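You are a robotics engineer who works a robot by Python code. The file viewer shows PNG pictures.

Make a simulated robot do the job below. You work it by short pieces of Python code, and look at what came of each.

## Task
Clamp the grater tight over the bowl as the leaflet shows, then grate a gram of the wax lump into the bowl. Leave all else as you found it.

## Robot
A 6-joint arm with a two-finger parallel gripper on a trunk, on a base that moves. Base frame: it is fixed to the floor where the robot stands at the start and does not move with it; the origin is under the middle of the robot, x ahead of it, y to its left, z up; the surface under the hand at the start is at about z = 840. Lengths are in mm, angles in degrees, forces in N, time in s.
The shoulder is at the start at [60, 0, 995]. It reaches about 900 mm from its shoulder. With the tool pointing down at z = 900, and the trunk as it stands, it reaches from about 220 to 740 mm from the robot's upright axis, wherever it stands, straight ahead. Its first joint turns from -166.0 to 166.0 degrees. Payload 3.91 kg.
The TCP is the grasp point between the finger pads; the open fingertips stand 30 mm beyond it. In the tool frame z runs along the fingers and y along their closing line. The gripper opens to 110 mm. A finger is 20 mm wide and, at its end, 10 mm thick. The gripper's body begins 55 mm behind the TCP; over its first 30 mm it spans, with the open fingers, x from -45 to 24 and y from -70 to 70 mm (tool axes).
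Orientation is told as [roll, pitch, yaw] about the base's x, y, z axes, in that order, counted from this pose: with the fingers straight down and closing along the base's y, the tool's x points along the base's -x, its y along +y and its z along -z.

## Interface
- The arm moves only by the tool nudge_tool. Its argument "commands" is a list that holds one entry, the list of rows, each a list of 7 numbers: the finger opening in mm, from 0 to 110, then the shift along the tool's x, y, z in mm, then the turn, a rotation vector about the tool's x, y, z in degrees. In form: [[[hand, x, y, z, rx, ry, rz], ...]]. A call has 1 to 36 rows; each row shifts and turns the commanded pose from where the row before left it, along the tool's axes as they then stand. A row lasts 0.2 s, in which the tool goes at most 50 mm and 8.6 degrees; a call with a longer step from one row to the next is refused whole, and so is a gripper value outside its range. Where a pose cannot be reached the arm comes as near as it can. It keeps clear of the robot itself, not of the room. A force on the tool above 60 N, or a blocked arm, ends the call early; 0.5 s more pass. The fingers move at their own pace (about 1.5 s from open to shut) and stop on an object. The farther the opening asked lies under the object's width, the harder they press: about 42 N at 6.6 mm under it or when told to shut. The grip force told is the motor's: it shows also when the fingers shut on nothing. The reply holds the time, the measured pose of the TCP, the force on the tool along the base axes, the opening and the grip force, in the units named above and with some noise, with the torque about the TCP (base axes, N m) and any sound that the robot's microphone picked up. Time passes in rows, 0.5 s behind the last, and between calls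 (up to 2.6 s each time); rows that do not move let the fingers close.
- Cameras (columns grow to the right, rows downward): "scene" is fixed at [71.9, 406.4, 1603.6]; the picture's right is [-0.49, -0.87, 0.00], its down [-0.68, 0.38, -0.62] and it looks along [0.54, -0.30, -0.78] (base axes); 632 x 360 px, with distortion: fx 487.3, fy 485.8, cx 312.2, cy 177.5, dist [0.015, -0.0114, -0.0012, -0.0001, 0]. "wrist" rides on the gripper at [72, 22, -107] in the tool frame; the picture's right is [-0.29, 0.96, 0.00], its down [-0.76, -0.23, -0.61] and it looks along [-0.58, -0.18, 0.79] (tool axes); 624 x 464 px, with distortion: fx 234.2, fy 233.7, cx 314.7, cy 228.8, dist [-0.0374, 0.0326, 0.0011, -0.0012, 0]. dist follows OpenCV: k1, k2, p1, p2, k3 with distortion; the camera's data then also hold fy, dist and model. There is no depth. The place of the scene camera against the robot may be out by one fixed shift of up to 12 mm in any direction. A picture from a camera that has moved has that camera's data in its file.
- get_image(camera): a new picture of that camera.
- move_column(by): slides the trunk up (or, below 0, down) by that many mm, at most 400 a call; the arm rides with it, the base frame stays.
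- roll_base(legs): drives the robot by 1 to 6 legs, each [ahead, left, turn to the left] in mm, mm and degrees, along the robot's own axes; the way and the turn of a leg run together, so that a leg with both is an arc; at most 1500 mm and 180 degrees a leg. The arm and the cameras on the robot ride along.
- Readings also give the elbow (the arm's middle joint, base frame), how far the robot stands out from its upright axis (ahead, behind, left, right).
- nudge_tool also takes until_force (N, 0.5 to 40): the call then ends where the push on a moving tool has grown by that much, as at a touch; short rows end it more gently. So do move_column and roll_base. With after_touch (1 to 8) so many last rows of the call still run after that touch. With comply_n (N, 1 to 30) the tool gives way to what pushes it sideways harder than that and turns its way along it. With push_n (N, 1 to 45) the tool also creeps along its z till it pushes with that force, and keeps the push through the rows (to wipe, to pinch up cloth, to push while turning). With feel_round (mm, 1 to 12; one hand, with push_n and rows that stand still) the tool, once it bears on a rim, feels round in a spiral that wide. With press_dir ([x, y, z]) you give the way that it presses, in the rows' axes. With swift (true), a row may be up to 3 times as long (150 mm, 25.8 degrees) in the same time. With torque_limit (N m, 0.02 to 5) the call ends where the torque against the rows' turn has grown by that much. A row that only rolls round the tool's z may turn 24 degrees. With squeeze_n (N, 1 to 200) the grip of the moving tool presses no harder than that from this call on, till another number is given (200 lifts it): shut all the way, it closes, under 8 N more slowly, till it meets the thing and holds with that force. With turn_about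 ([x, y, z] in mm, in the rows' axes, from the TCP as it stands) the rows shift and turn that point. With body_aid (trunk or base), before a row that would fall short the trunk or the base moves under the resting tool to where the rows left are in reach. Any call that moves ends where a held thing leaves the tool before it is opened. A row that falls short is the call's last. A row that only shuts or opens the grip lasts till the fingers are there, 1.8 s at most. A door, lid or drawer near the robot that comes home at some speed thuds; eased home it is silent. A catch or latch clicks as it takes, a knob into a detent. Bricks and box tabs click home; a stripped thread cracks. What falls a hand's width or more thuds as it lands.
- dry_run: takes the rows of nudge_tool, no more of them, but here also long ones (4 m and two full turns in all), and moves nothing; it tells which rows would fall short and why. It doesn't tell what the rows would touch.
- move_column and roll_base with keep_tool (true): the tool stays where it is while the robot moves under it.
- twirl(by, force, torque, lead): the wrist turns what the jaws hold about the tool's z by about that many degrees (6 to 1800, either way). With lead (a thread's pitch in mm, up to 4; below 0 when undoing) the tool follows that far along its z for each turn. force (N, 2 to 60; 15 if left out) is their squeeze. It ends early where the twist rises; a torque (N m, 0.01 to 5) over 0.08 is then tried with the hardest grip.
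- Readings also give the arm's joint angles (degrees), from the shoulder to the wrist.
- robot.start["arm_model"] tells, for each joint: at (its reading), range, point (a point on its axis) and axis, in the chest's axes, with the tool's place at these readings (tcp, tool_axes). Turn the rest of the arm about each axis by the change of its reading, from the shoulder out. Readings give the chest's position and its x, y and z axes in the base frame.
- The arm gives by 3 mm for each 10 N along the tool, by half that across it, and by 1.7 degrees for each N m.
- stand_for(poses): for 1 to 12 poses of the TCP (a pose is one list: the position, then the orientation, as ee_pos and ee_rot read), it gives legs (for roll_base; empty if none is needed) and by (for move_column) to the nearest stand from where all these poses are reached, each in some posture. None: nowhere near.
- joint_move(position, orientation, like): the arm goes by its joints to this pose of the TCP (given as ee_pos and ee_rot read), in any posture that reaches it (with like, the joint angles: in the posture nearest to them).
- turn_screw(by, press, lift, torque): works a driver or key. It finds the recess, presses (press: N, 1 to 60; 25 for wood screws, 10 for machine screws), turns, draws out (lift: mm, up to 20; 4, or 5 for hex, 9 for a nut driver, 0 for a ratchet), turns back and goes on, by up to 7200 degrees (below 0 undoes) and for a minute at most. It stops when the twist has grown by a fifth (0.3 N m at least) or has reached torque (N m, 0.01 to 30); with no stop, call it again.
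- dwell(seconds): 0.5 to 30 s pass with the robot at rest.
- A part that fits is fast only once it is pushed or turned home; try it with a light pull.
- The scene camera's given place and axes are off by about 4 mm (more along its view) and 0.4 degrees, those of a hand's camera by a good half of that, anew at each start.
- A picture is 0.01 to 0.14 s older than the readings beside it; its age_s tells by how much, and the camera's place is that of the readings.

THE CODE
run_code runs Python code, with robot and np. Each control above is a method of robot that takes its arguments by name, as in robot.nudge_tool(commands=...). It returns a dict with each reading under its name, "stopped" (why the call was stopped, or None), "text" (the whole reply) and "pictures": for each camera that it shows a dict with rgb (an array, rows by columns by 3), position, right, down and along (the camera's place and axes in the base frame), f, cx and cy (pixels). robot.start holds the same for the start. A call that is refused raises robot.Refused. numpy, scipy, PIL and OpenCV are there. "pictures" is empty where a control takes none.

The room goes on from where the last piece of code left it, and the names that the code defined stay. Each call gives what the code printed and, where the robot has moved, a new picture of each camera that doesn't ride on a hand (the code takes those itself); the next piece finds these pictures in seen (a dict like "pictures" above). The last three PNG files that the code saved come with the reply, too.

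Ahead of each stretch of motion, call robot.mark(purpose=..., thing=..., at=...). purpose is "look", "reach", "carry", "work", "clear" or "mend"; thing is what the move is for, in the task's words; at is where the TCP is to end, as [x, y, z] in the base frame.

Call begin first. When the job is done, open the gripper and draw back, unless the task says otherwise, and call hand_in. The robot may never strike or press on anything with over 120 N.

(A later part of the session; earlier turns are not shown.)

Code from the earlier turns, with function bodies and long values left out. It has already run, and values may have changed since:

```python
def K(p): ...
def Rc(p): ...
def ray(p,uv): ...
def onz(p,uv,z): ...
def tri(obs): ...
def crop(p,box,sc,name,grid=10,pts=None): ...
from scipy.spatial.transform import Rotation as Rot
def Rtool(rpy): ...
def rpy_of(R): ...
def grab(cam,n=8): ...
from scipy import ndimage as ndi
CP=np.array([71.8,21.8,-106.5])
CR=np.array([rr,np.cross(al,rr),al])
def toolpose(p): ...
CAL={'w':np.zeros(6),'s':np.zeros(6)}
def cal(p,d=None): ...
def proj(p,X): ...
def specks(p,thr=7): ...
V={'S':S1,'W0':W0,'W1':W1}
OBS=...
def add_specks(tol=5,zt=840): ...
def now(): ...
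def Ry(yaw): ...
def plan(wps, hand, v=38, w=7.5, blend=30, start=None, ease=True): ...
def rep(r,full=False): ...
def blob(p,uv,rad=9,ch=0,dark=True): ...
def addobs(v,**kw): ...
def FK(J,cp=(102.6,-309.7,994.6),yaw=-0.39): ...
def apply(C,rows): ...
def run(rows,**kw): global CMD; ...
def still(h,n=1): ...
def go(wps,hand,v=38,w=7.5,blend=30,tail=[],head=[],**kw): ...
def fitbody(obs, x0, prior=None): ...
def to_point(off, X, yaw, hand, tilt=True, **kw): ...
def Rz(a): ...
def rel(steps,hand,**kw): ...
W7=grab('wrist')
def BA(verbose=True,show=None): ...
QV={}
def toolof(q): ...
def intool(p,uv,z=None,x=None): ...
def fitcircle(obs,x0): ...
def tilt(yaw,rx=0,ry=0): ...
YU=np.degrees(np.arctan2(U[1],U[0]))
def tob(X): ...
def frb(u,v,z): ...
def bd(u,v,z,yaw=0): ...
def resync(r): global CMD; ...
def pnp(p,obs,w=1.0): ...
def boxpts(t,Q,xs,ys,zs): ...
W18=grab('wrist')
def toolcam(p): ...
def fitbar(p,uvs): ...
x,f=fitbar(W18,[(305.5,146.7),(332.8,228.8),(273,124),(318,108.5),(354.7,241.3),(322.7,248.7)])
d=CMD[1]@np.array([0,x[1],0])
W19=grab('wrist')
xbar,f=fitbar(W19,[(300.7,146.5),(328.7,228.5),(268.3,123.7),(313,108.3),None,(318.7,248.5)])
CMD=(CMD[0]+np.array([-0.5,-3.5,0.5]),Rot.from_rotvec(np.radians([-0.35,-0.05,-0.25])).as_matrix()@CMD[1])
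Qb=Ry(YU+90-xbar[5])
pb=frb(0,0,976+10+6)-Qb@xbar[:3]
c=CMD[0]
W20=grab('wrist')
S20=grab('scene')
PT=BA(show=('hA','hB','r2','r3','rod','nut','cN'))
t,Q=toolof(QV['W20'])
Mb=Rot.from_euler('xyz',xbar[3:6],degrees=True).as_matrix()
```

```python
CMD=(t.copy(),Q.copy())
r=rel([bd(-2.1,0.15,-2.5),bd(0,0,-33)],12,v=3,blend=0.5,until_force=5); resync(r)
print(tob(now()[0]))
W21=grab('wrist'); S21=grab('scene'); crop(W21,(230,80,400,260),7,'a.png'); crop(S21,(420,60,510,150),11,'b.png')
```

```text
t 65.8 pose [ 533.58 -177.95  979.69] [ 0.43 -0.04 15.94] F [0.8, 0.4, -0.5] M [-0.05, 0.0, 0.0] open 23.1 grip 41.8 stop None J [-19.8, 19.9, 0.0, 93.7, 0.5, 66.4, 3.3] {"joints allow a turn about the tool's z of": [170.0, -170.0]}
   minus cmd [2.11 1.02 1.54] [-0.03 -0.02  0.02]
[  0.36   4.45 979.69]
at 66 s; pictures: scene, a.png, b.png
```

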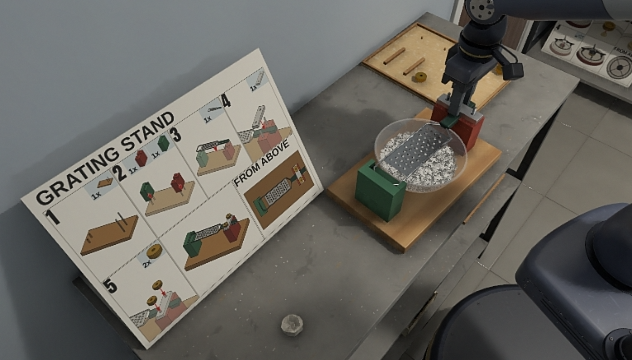

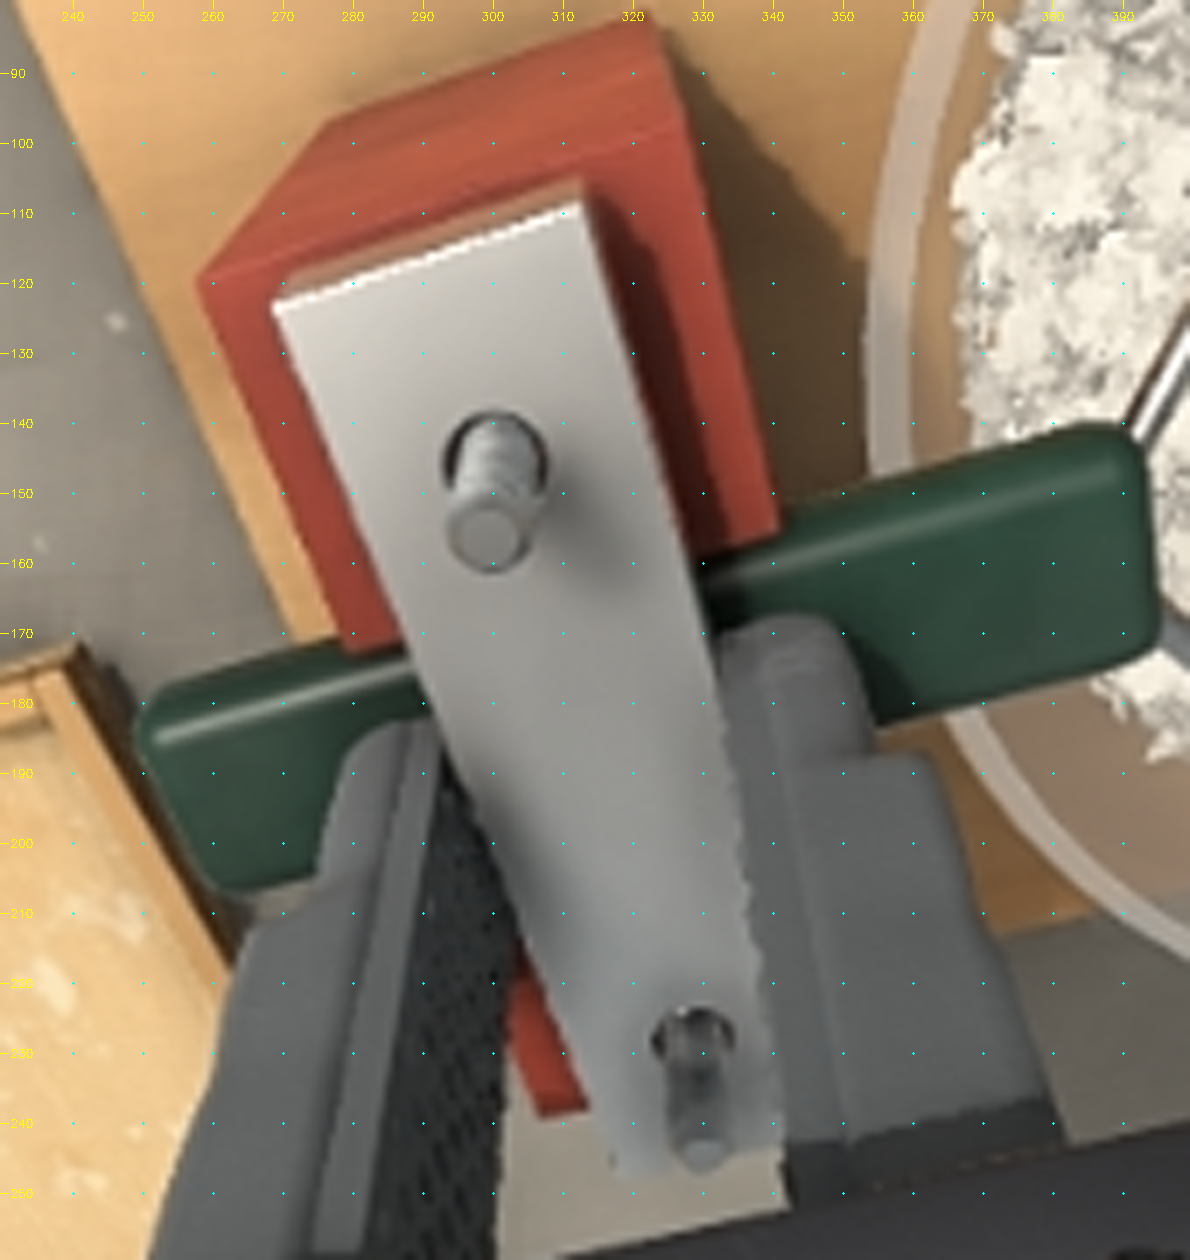

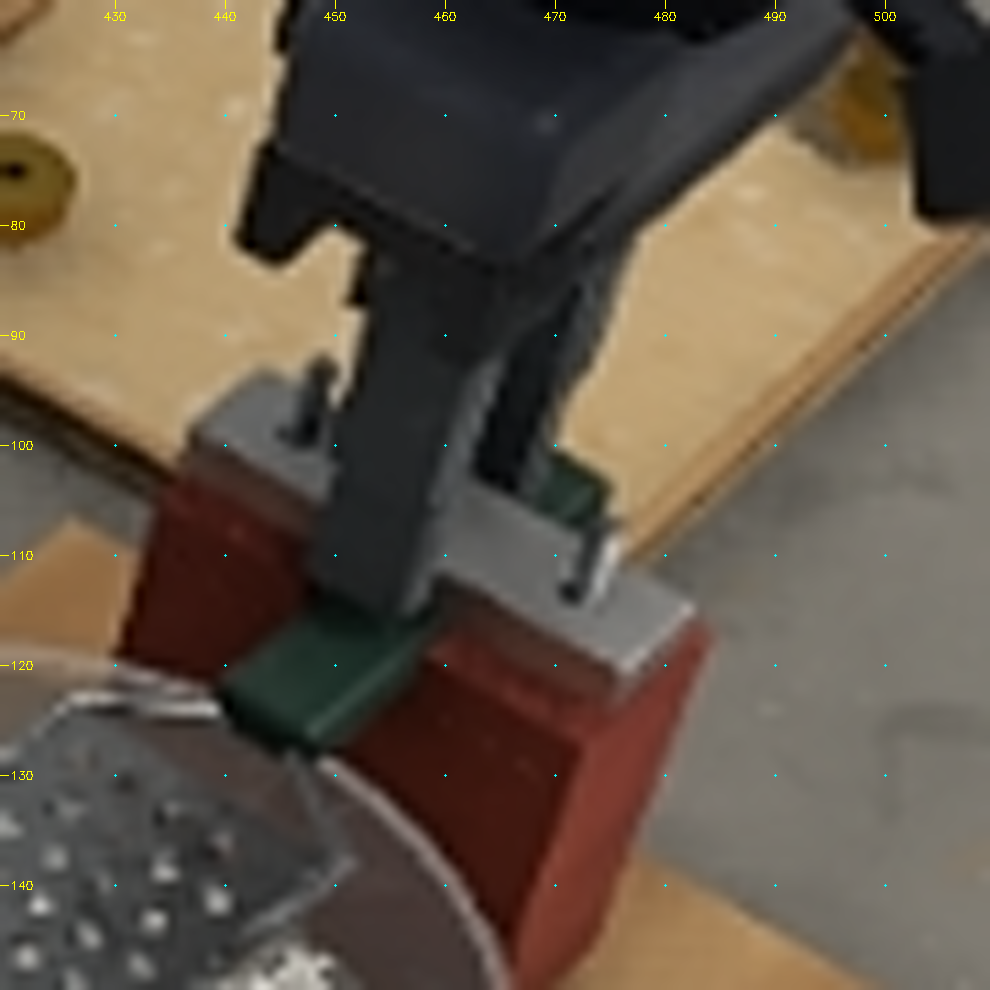

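```python
for z in (31,32,33,34): print(z,np.linalg.norm(intool(W21,(257.3,119.5),z=z)-intool(W21,(327.7,96.7),z=z)))
r=rel([bd(0,0,-3.5)],12,v=2.2,until_force=3); resync(r)
zbar=CMD[0][2]; c=CMD[0]
robot.mark(purpose='clear',thing='clamp bar',at=[float(c[0]),float(c[1]),1025])
r=run(still(42,1))
nA=PT['nutA']
robot.mark(purpose='reach',thing='first nut',at=[float(nA[0]),float(nA[1]),880])
r=go([([c[0],c[1],1036],CMD[1]),([610,-212,1030],15.7),([nA[0]-1,nA[1]-2,965],15.7),([nA[0]-1,nA[1]-2,908],15.7)],50,blend=20)
W22=grab('wrist'); S22=grab('scene'); crop(W22,(0,0,624,464),2,'w.png',50); crop(W22,(250,120,380,230),10,'a.png'); crop(S22,(420,60,510,150),11,'b.png')
```

```text
31 39.567991285679526
32 39.85737652812367
33 40.146761770567814
34 40.43614701301195
t 67.0 pose [ 531.01 -177.75  979.61] [ 0.27 -0.01 15.87] F [0.5, 1.0, -1.2] M [0.01, 0.04, -0.03] open 23.1 grip 42.1 stop stopped in row 3: the force on the tool changed by as much as was asked; the commanded pose now lies on the row's line, as far along as the tool got J [-20.0, 19.8, 0.0, 93.8, 0.5, 66.3, 3.5] {"joints allow a turn about the tool's z of": [170.0, -170.0], 'stopped in row 3': "the force on the tool changed by as much as was asked; the commanded pose now lies on the row's line, as far along as the tool got"}
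   minus cmd [-0.47  1.23  4.96] [-0.2  -0.03 -0.05]
t 67.5 pose [ 531.06 -177.93  979.08] [ 0.24  0.03 15.87] F [0.1, 0.0, 0.7] M [0.05, -0.02, -0.01] open 42.0 grip 0.0 stop None J [-20.0, 19.9, 0.0, 93.8, 0.4, 66.3, 3.5] {'mean force': [0.16, -0.21, -0.15], "joints allow a turn about the tool's z of": [170.0, -170.0]}
   minus cmd [-0.42  1.05 -0.62] [-0.24 -0.   -0.05]
t 70.6 pose [ 726.85 -261.44  907.32] [-0.25  0.23 15.91] F [-0.1, 0.6, 0.9] M [-0.03, -0.01, -0.01] open 49.6 grip 0.0 stop None J [-5.5, 49.8, 0.0, 59.4, -0.3, 70.9, -10.7] {"joints allow a turn about the tool's z of": [180.0, -160.0]}
   minus cmd [ 0.01  0.69 -0.68] [-0.3   0.15  0.21]
at 71 s; pictures: scene, w.png, a.png, b.png
```

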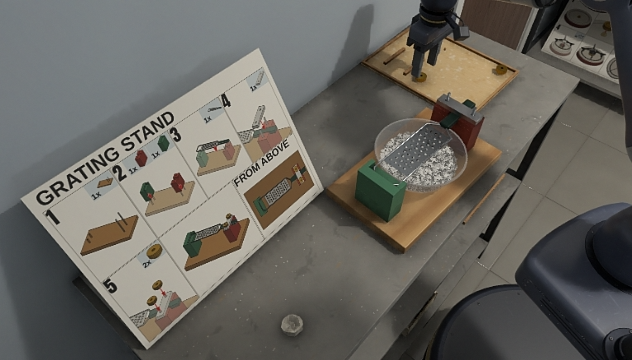

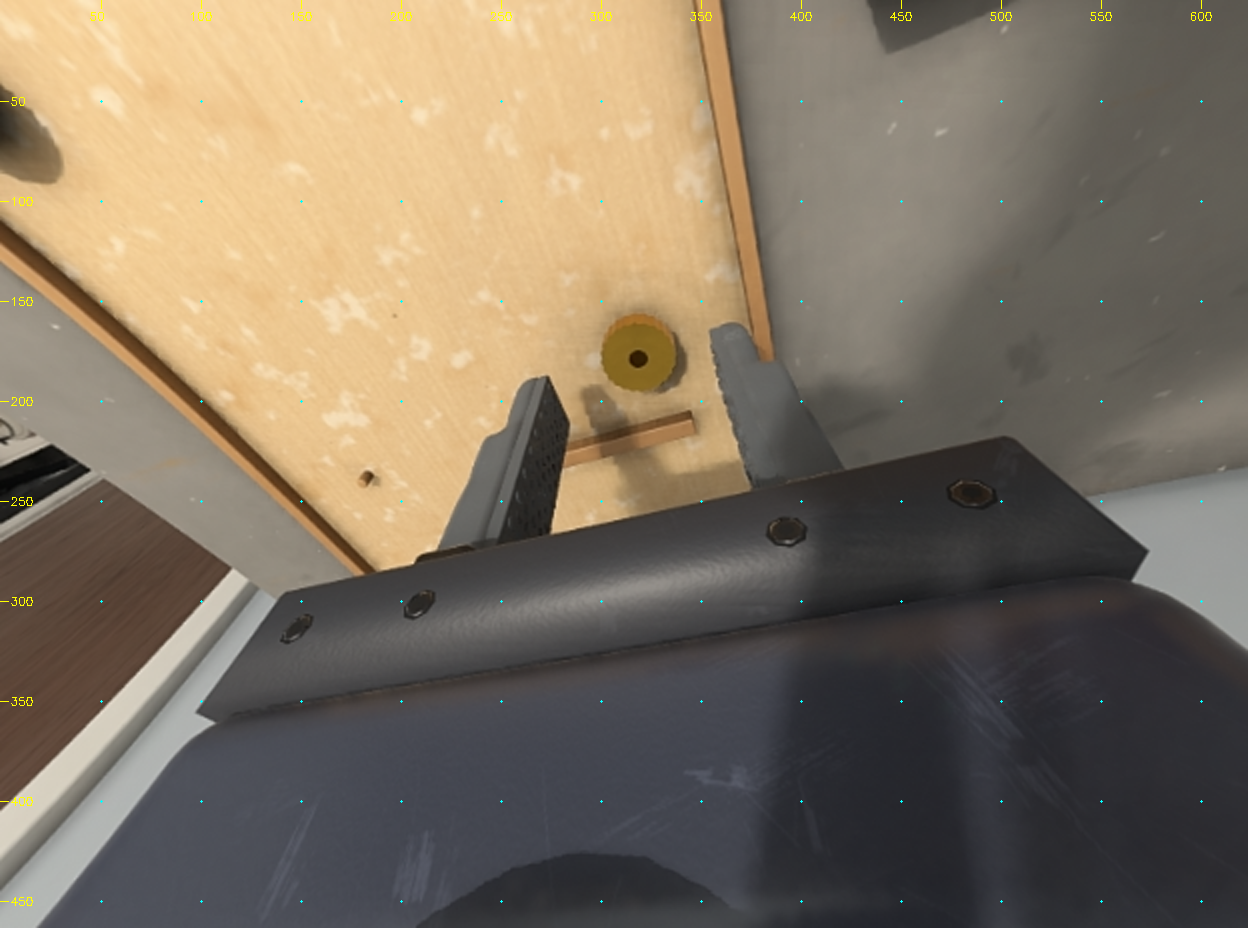

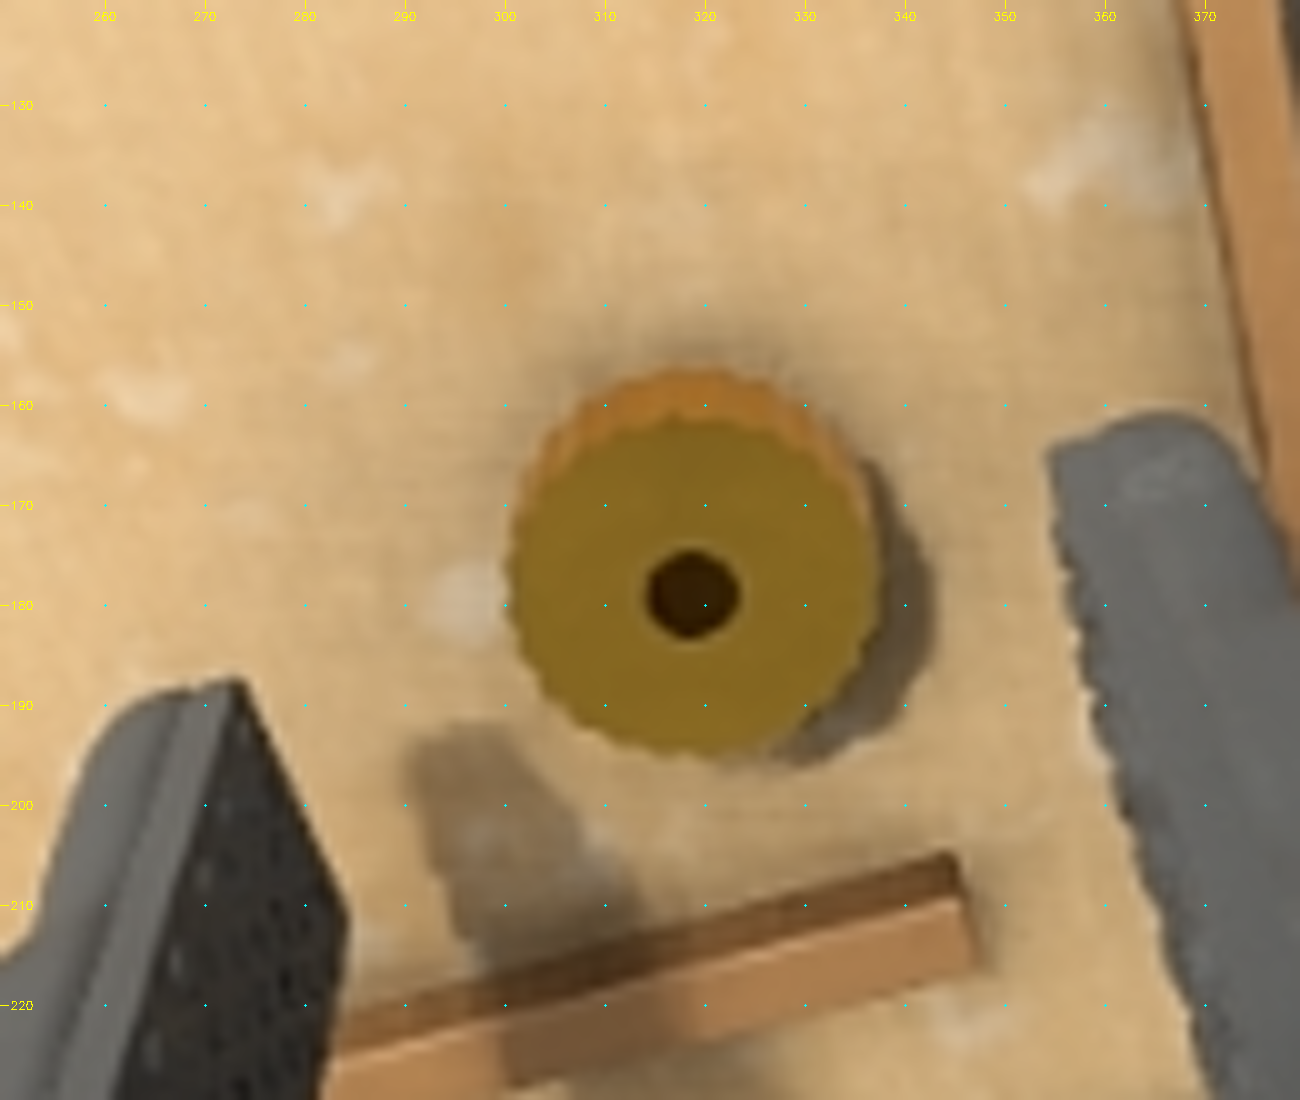

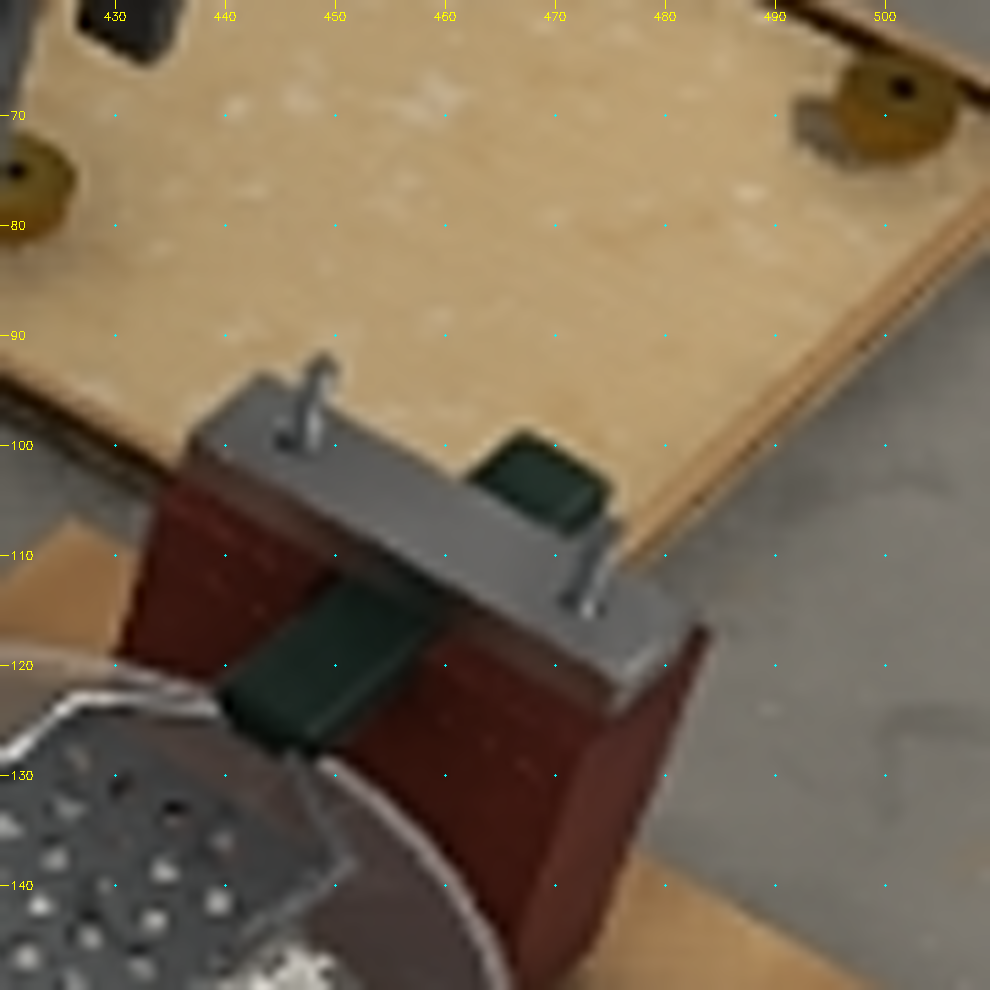

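```python
uv=blob(W22,(318.7,179),8); print(uv)
for z in (45,46,47):
    print(intool(W22,uv,z=z),np.linalg.norm(intool(W22,(300,177),z=z)-intool(W22,(337.5,177),z=z)),np.linalg.norm(intool(W22,(314,179),z=z)-intool(W22,(323.4,179),z=z)))
a=intool(W22,(318.5,161),z=46); print(a,intool(W22,(318.5,156),x=a[0]))
crop(W7,(350,190,410,250),16,'a.png'); crop(W21,(280,130,320,170),22,'b.png')
```

```text
(318.70008277893066, 179.009672164917)
[-0.86  1.14 45.  ] 26.043426342259504 6.563115181589479
[-1.32  1.01 46.  ] 26.21620693743384 6.606657030974822
[-1.78  0.89 47.  ] 26.388987532608166 6.650198880360154
[11.32  4.6  46.  ] [11.32  4.72 55.31]
at 71 s; pictures: a.png, b.png
```

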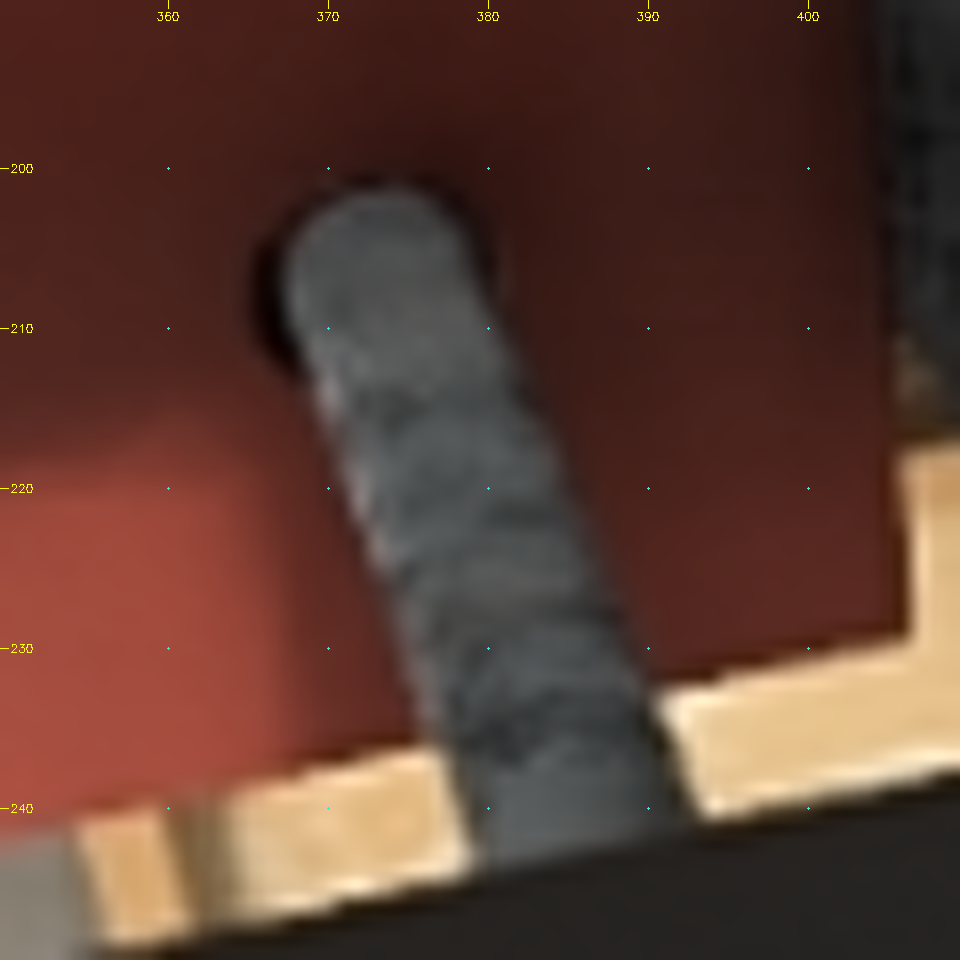

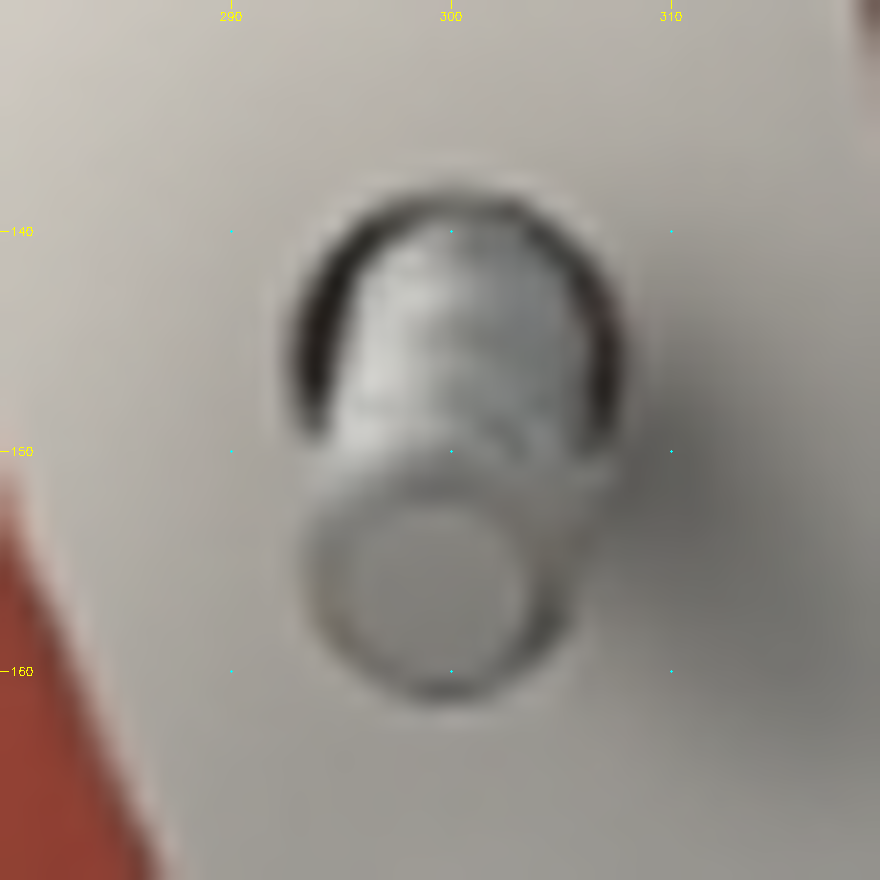

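```python
p,Q=now(); n=p+Q@np.array([-1.2,1.0,45.8]); CMD=(p.copy(),Rot.from_rotvec(np.radians([-0.15,0.08,0.1])).as_matrix()@CMD[1])
r=go([(n+[0,0,35],15.7),(n+[0,0,21.3],15.7)],42,v=5,blend=4,until_force=6)
W23=grab('wrist'); crop(W23,(250,140,380,250),10,'a.png')
uv=blob(W23,proj(toolcam(W23),[0,0,21.3])[0],10); print(uv,intool(W23,uv,z=21.3))
```

```text
t 72.4 pose [ 725.54 -260.46  882.48] [-0.1   0.13 15.89] F [0.3, 0.2, -0.2] M [-0.03, 0.03, -0.01] open 41.6 grip 0.0 stop None J [-5.6, 51.5, 0.0, 61.2, -0.1, 67.4, -10.7] {"joints allow a turn about the tool's z of": [180.0, -160.0]}
   minus cmd [-2.07 -0.07 -0.33] [-0.13  0.09  0.19]
(316.1577672958374, 199.21180629730225) [-2.68 -1.36 21.3 ]
at 72 s; pictures: scene, a.png
```

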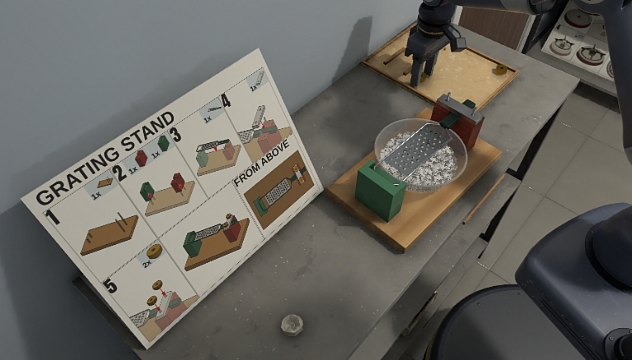

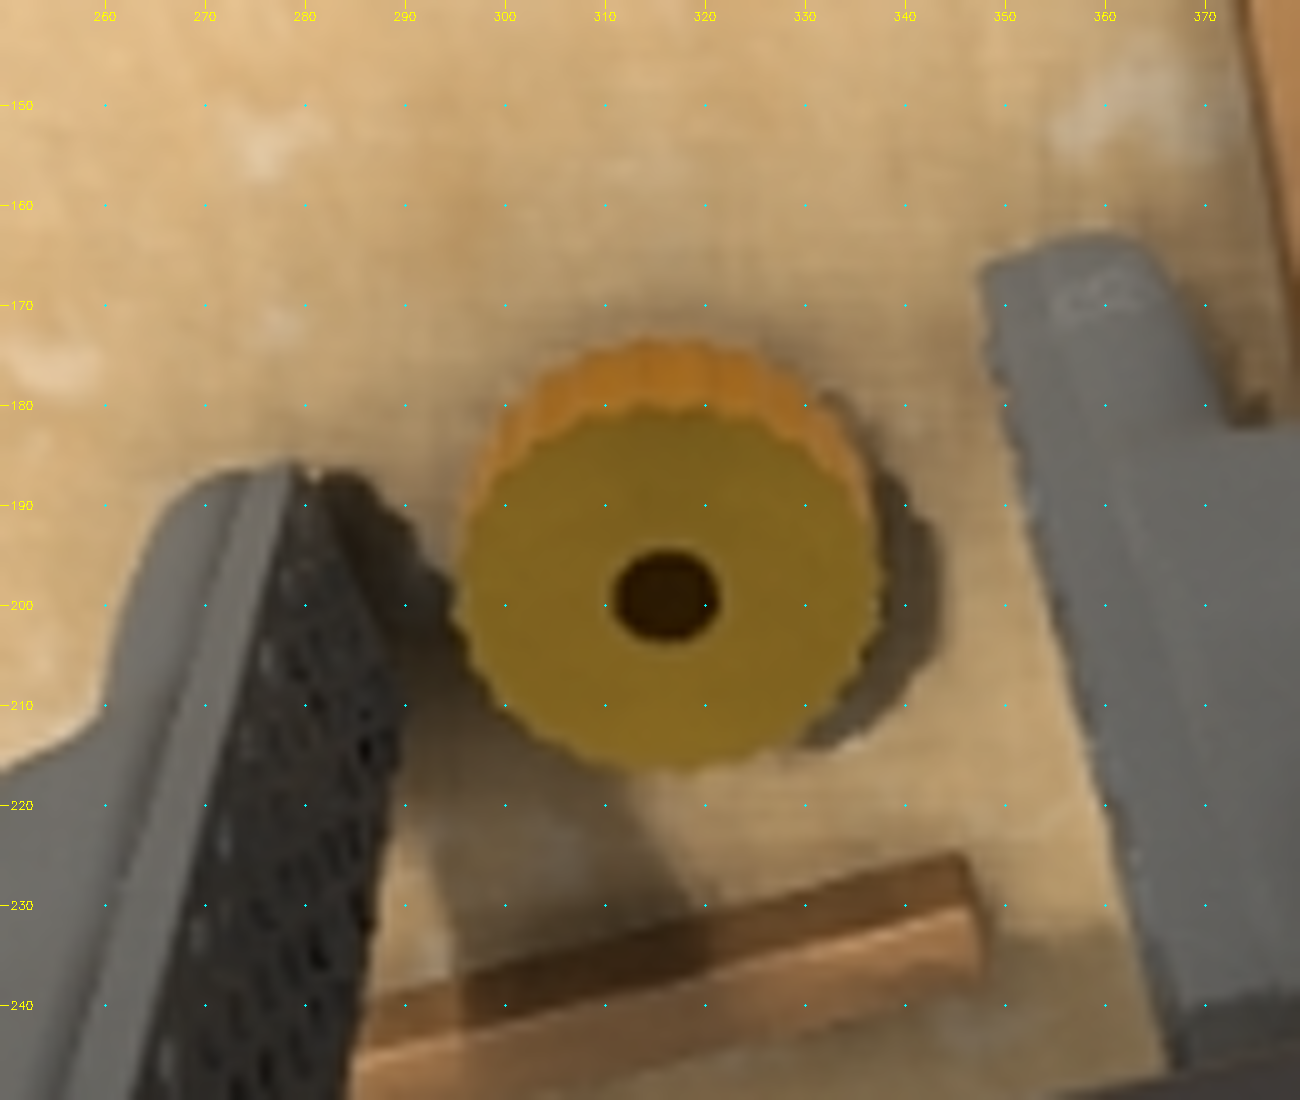

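```python
def nutfit(p,z,c=None,R=13):
    q=toolcam(p)
    if c is None: c=intool(p,blob(p,proj(q,[0,0,z])[0],10),z=z)
    im=p['rgb'].astype(float); f=(im[...,0]+im[...,1]-2*im[...,2])/(im.sum(2)+20); pts=[]
    for a in np.radians(np.arange(110,290,3)):
        rs=np.arange(R-2.5,R+2.5,0.05); X=c+np.outer(rs,[np.cos(a),np.sin(a),0]); uv=proj(q,X)
        v=np.array([ndi.map_coordinates(im[...,k],[uv[:,1],uv[:,0]],order=3) for k in range(3)]); g=np.linalg.norm(np.gradient(v,axis=1),axis=0)
        pts.append(rs[np.argmax(ndi.gaussian_filter1d(g,3))])
    return c,np.median(pts),np.percentile(pts,85)
print(nutfit(W23,21.3),nutfit(W22,46))
r=run([[40,-2.2,-1.1,0,0,0,0]]+still(12))
W24=grab('wrist'); crop(W24,(250,140,380,250),10,'a.png'); print(nutfit(W24,21.3))
```

```text
(array([-2.68, -1.36, 21.3 ]), np.float64(13.27500000000004), np.float64(13.507500000000043)) (array([-1.32,  1.01, 46.  ]), np.float64(13.050000000000036), np.float64(13.30750000000004))
t 73.3 pose [ 729.52 -258.97  881.23] [-0.13  0.09 15.97] F [-0.9, 0.9, -0.3] M [0.01, 0.01, -0.01] open 24.3 grip 41.9 stop None J [-5.5, 52.0, 0.0, 60.2, -0.1, 67.9, -10.8] {"joints allow a turn about the tool's z of": [180.0, -160.0]}
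   minus cmd [-0.5   1.88 -1.58] [-0.15  0.06  0.27]
(array([-0.03, -0.03, 21.3 ]), np.float64(13.200000000000038), np.float64(14.457500000000056))
at 73 s; pictures: scene, a.png
```

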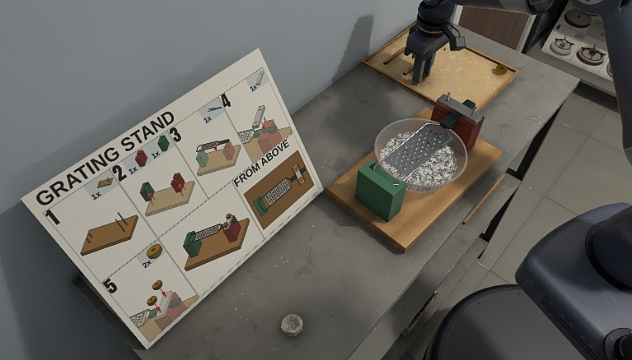

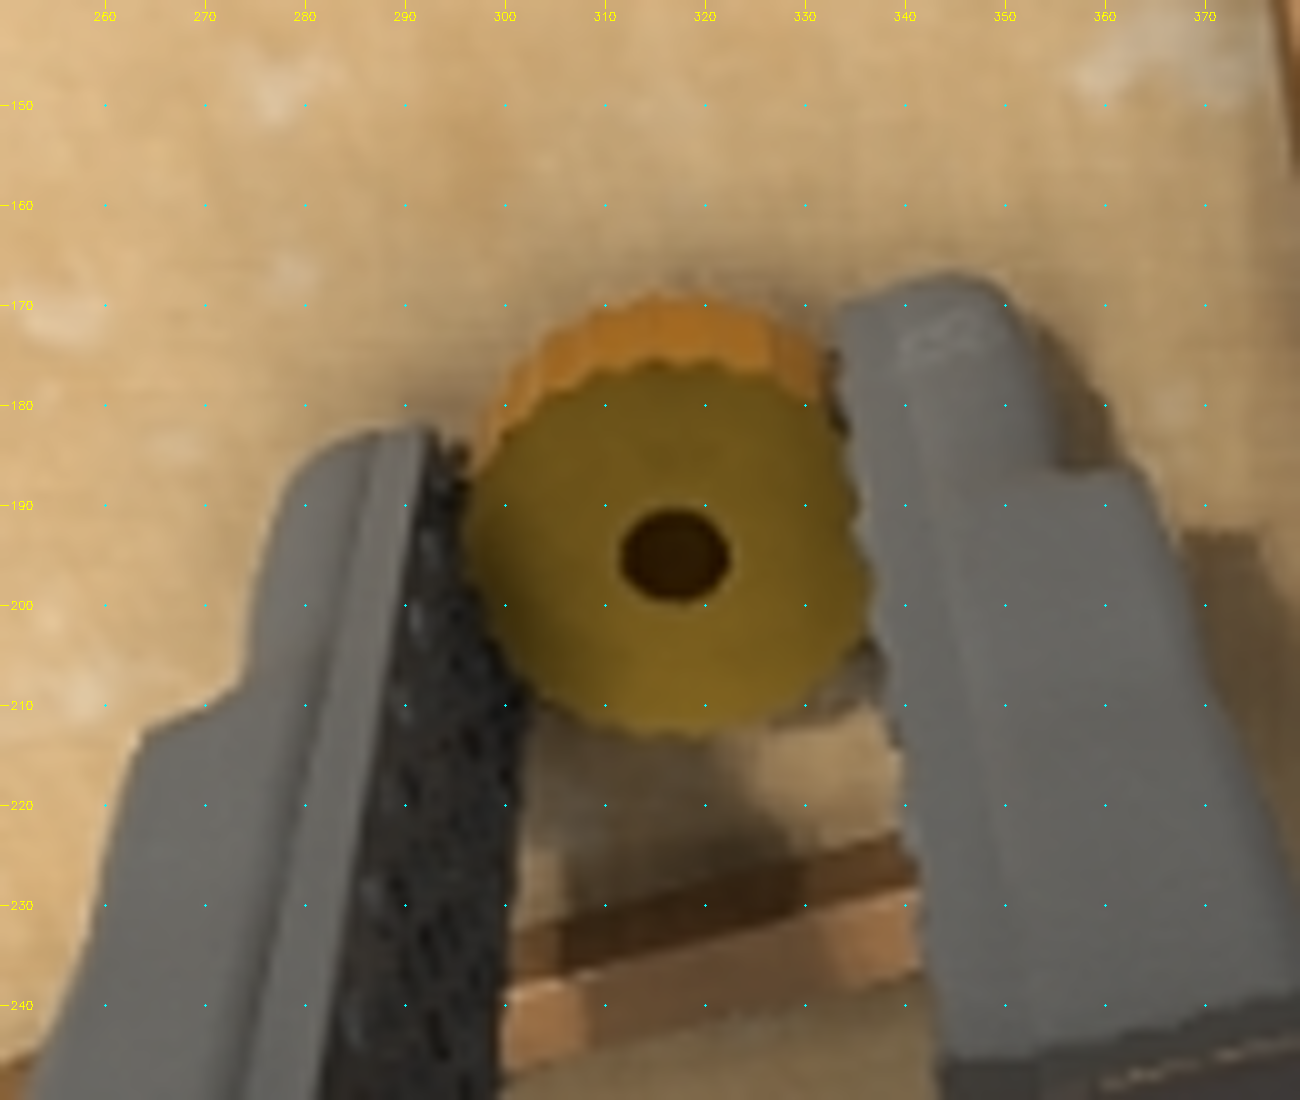

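```python
CMD=(CMD[0]+np.array([-1,1,-0.8]),Rot.from_rotvec(np.radians([-0.14,0.07,0.2])).as_matrix()@CMD[1])
rF=PT['rodFt'].copy(); rN=PT['rodNt'].copy()
robot.mark(purpose='carry',thing='first nut onto the far rod',at=[float(rF[0]),float(rF[1]),1006])
c=CMD[0]
r=go([([c[0],c[1],950],15.7),([630,-210,1035],75),([rF[0],rF[1]+1,1035],105.7),([rF[0],rF[1]+1,1013],105.7)],12,blend=20)
W25=grab('wrist'); S25=grab('scene'); crop(W25,(0,0,624,464),2,'w.png',50); crop(W25,(260,100,440,240),8,'a.png'); crop(S25,(420,60,510,150),11,'b.png'); print(nutfit(W25,21.3))
```

```text
t 77.2 pose [ 556.23 -170.19 1014.6 ] [ -0.09  -0.14 105.56] F [0.3, -1.1, 0.0] M [-0.01, -0.02, -0.01] open 24.3 grip 42.2 stop None J [-19.9, 21.2, 0.0, 85.3, 0.2, 73.2, -86.1] {"joints allow a turn about the tool's z of": [250.0, -80.0]}
   minus cmd [-0.84  0.03  1.6 ] [ 0.16 -0.05 -0.14]
(array([-0.18,  1.26, 21.3 ]), np.float64(13.30000000000004), np.float64(14.200000000000053))
at 77 s; pictures: scene, w.png, a.png, b.png
```

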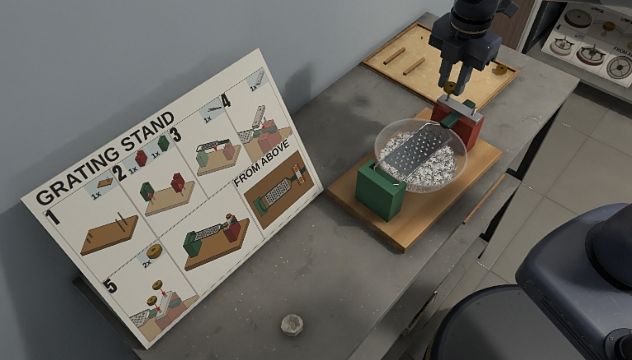

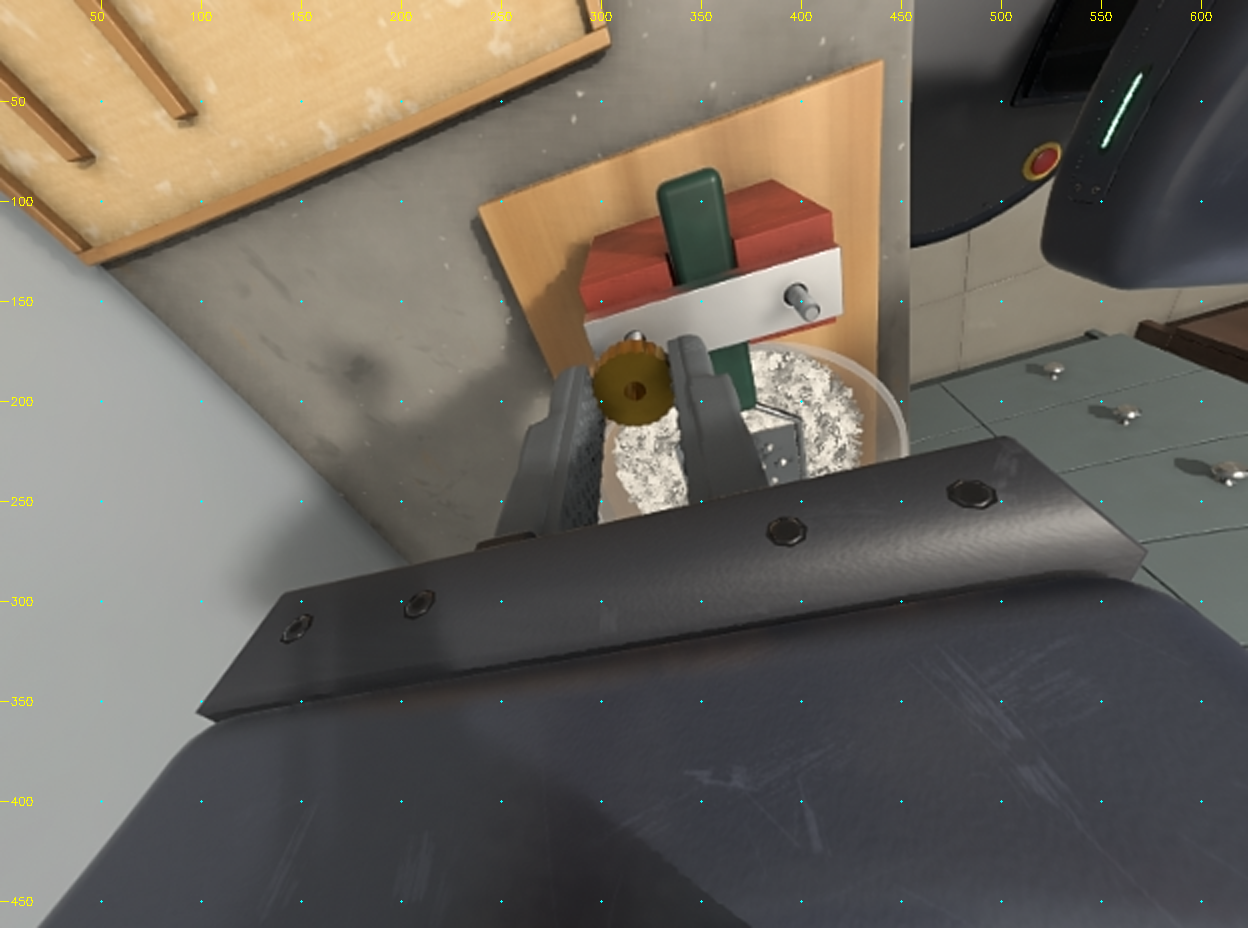

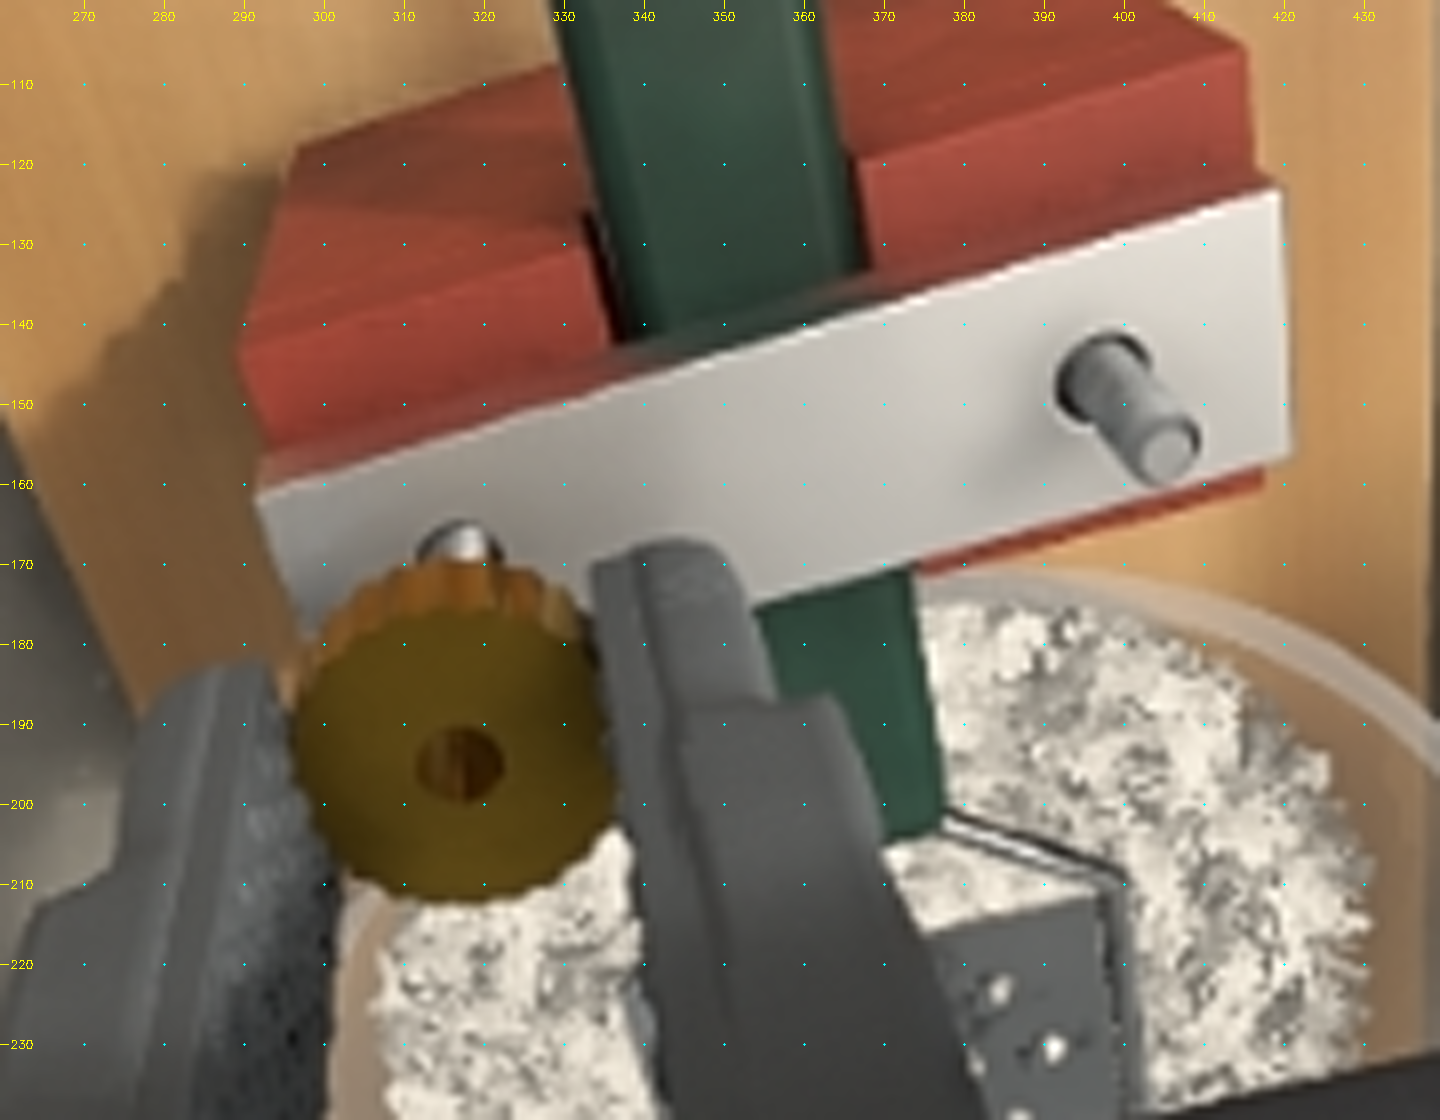

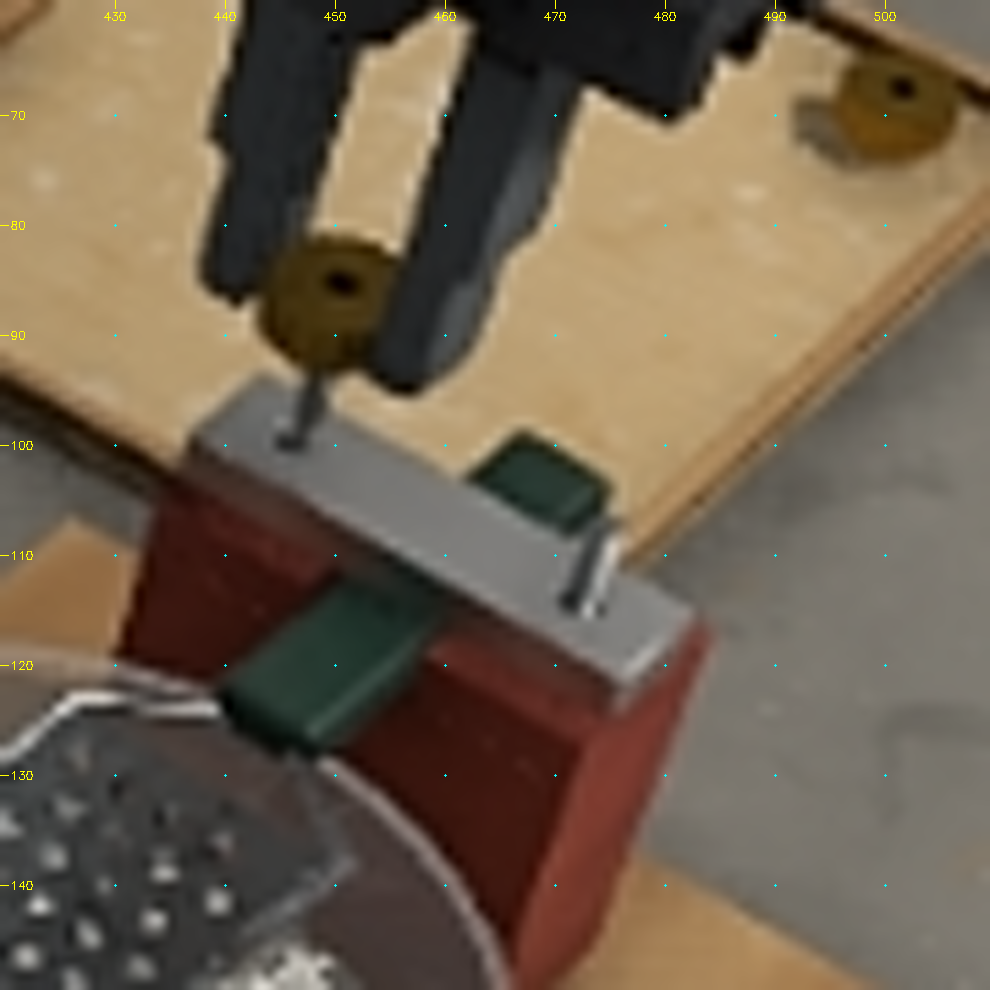

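```python
V['W25']=W25
addobs('W25',rodNt=(405.4,156.2),r3=(415.3,105),r4=(288.7,143.3),cNR=(441.3,29.5),cFR=(239,103.3),n25=(317,195.1))
addobs('W14',r4=(390.7,218.3)); addobs('S',n25=(450.5,85.2))
print(add_specks()); PT=BA(False); print(CAL)
for k in ('n25','r3','r4','rodNt','rodFt'): print(k,tob(PT[k]),[(v,np.round(proj(QV[v],PT[k])[0]-uv,1)) for v,uv in OBS[k].items()])
t,Q=toolof(QV['W25']); print(tob(t),rpy_of(Q),'nut in tool',Q.T@(PT['n25']-t),'rod in tool',Q.T@(PT['rodFt']-t))
print(tob(onz(QV['W25'],(317.7,169.3),959)),tob(onz(QV['W25'],(398.2,146),959)))
```

```text
52
{'w': array([-3.55, -2.3 ,  0.71,  0.11, -0.05,  0.07]), 's': array([-6.96,  4.79,  1.67, -0.16, -0.39, -0.28])}
n25 [ -0.67  29.09 994.83] [('W25', array([-0.1,  0. ])), ('S', array([0.2, 0.2]))]
r3 [ 20.34 -45.7  947.78] [('W20', array([-0. ,  0.1])), ('S', array([-0. ,  0.2])), ('W25', array([0.1, 0. ]))]
r4 [ 20.75  43.93 946.75] [('W25', array([ 0., -0.])), ('W14', array([ 0., -0.]))]
rodNt [  0.14 -29.16 976.59] [('S', array([ 0.2, -0.1])), ('W0', array([0. , 0.2])), ('W5', array([ 0.1, -0.4])), ('W25', array([ 0. , -0.1]))]
rodFt [  0.3   28.81 976.63] [('W5', array([ 0.2, -0.1])), ('S', array([0.1, 0. ])), ('W14', array([-0.2, -0. ]))]
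[  -1.46   29.19 1014.25] [ -0.18  -0.19 105.56] nut in tool [ 0.86  0.16 19.41] rod in tool [ 1.89  0.5  37.61]
[  0.27  28.06 959.  ] [  0.62 -29.63 959.  ]
at 77 s; pictures: none, as the robot has not moved
```

```python
CMD=(t.copy(),Q.copy())
r=rel([bd(1.0,-0.3,-3),bd(0,0,-14)],12,v=2.4,blend=0.5,until_force=4); resync(r)
print(tob(now()[0]))
W26=grab('wrist'); S26=grab('scene'); crop(W26,(260,100,440,240),8,'a.png'); crop(S26,(420,60,510,150),11,'b.png')
```

```text
t 80.0 pose [ 556.09 -171.69  994.9 ] [ -0.05  -0.15 105.61] F [-0.1, -0.2, -1.4] M [0.0, -0.05, 0.02] open 24.3 grip 41.8 stop stopped in row 9: the force on the tool changed by as much as was asked; the commanded pose now lies on the row's line, as far along as the tool got J [-19.7, 22.3, 0.0, 87.3, 0.2, 70.3, -86.2] {"joints allow a turn about the tool's z of": [250.0, -80.0], 'stopped in row 9': "the force on the tool changed by as much as was asked; the commanded pose now lies on the row's line, as far along as the tool got"}
   minus cmd [-0.81 -1.13 -2.34] [-0.07  0.12  0.05]
[  0.41  27.81 994.9 ]
at 80 s; pictures: scene, a.png, b.png
```

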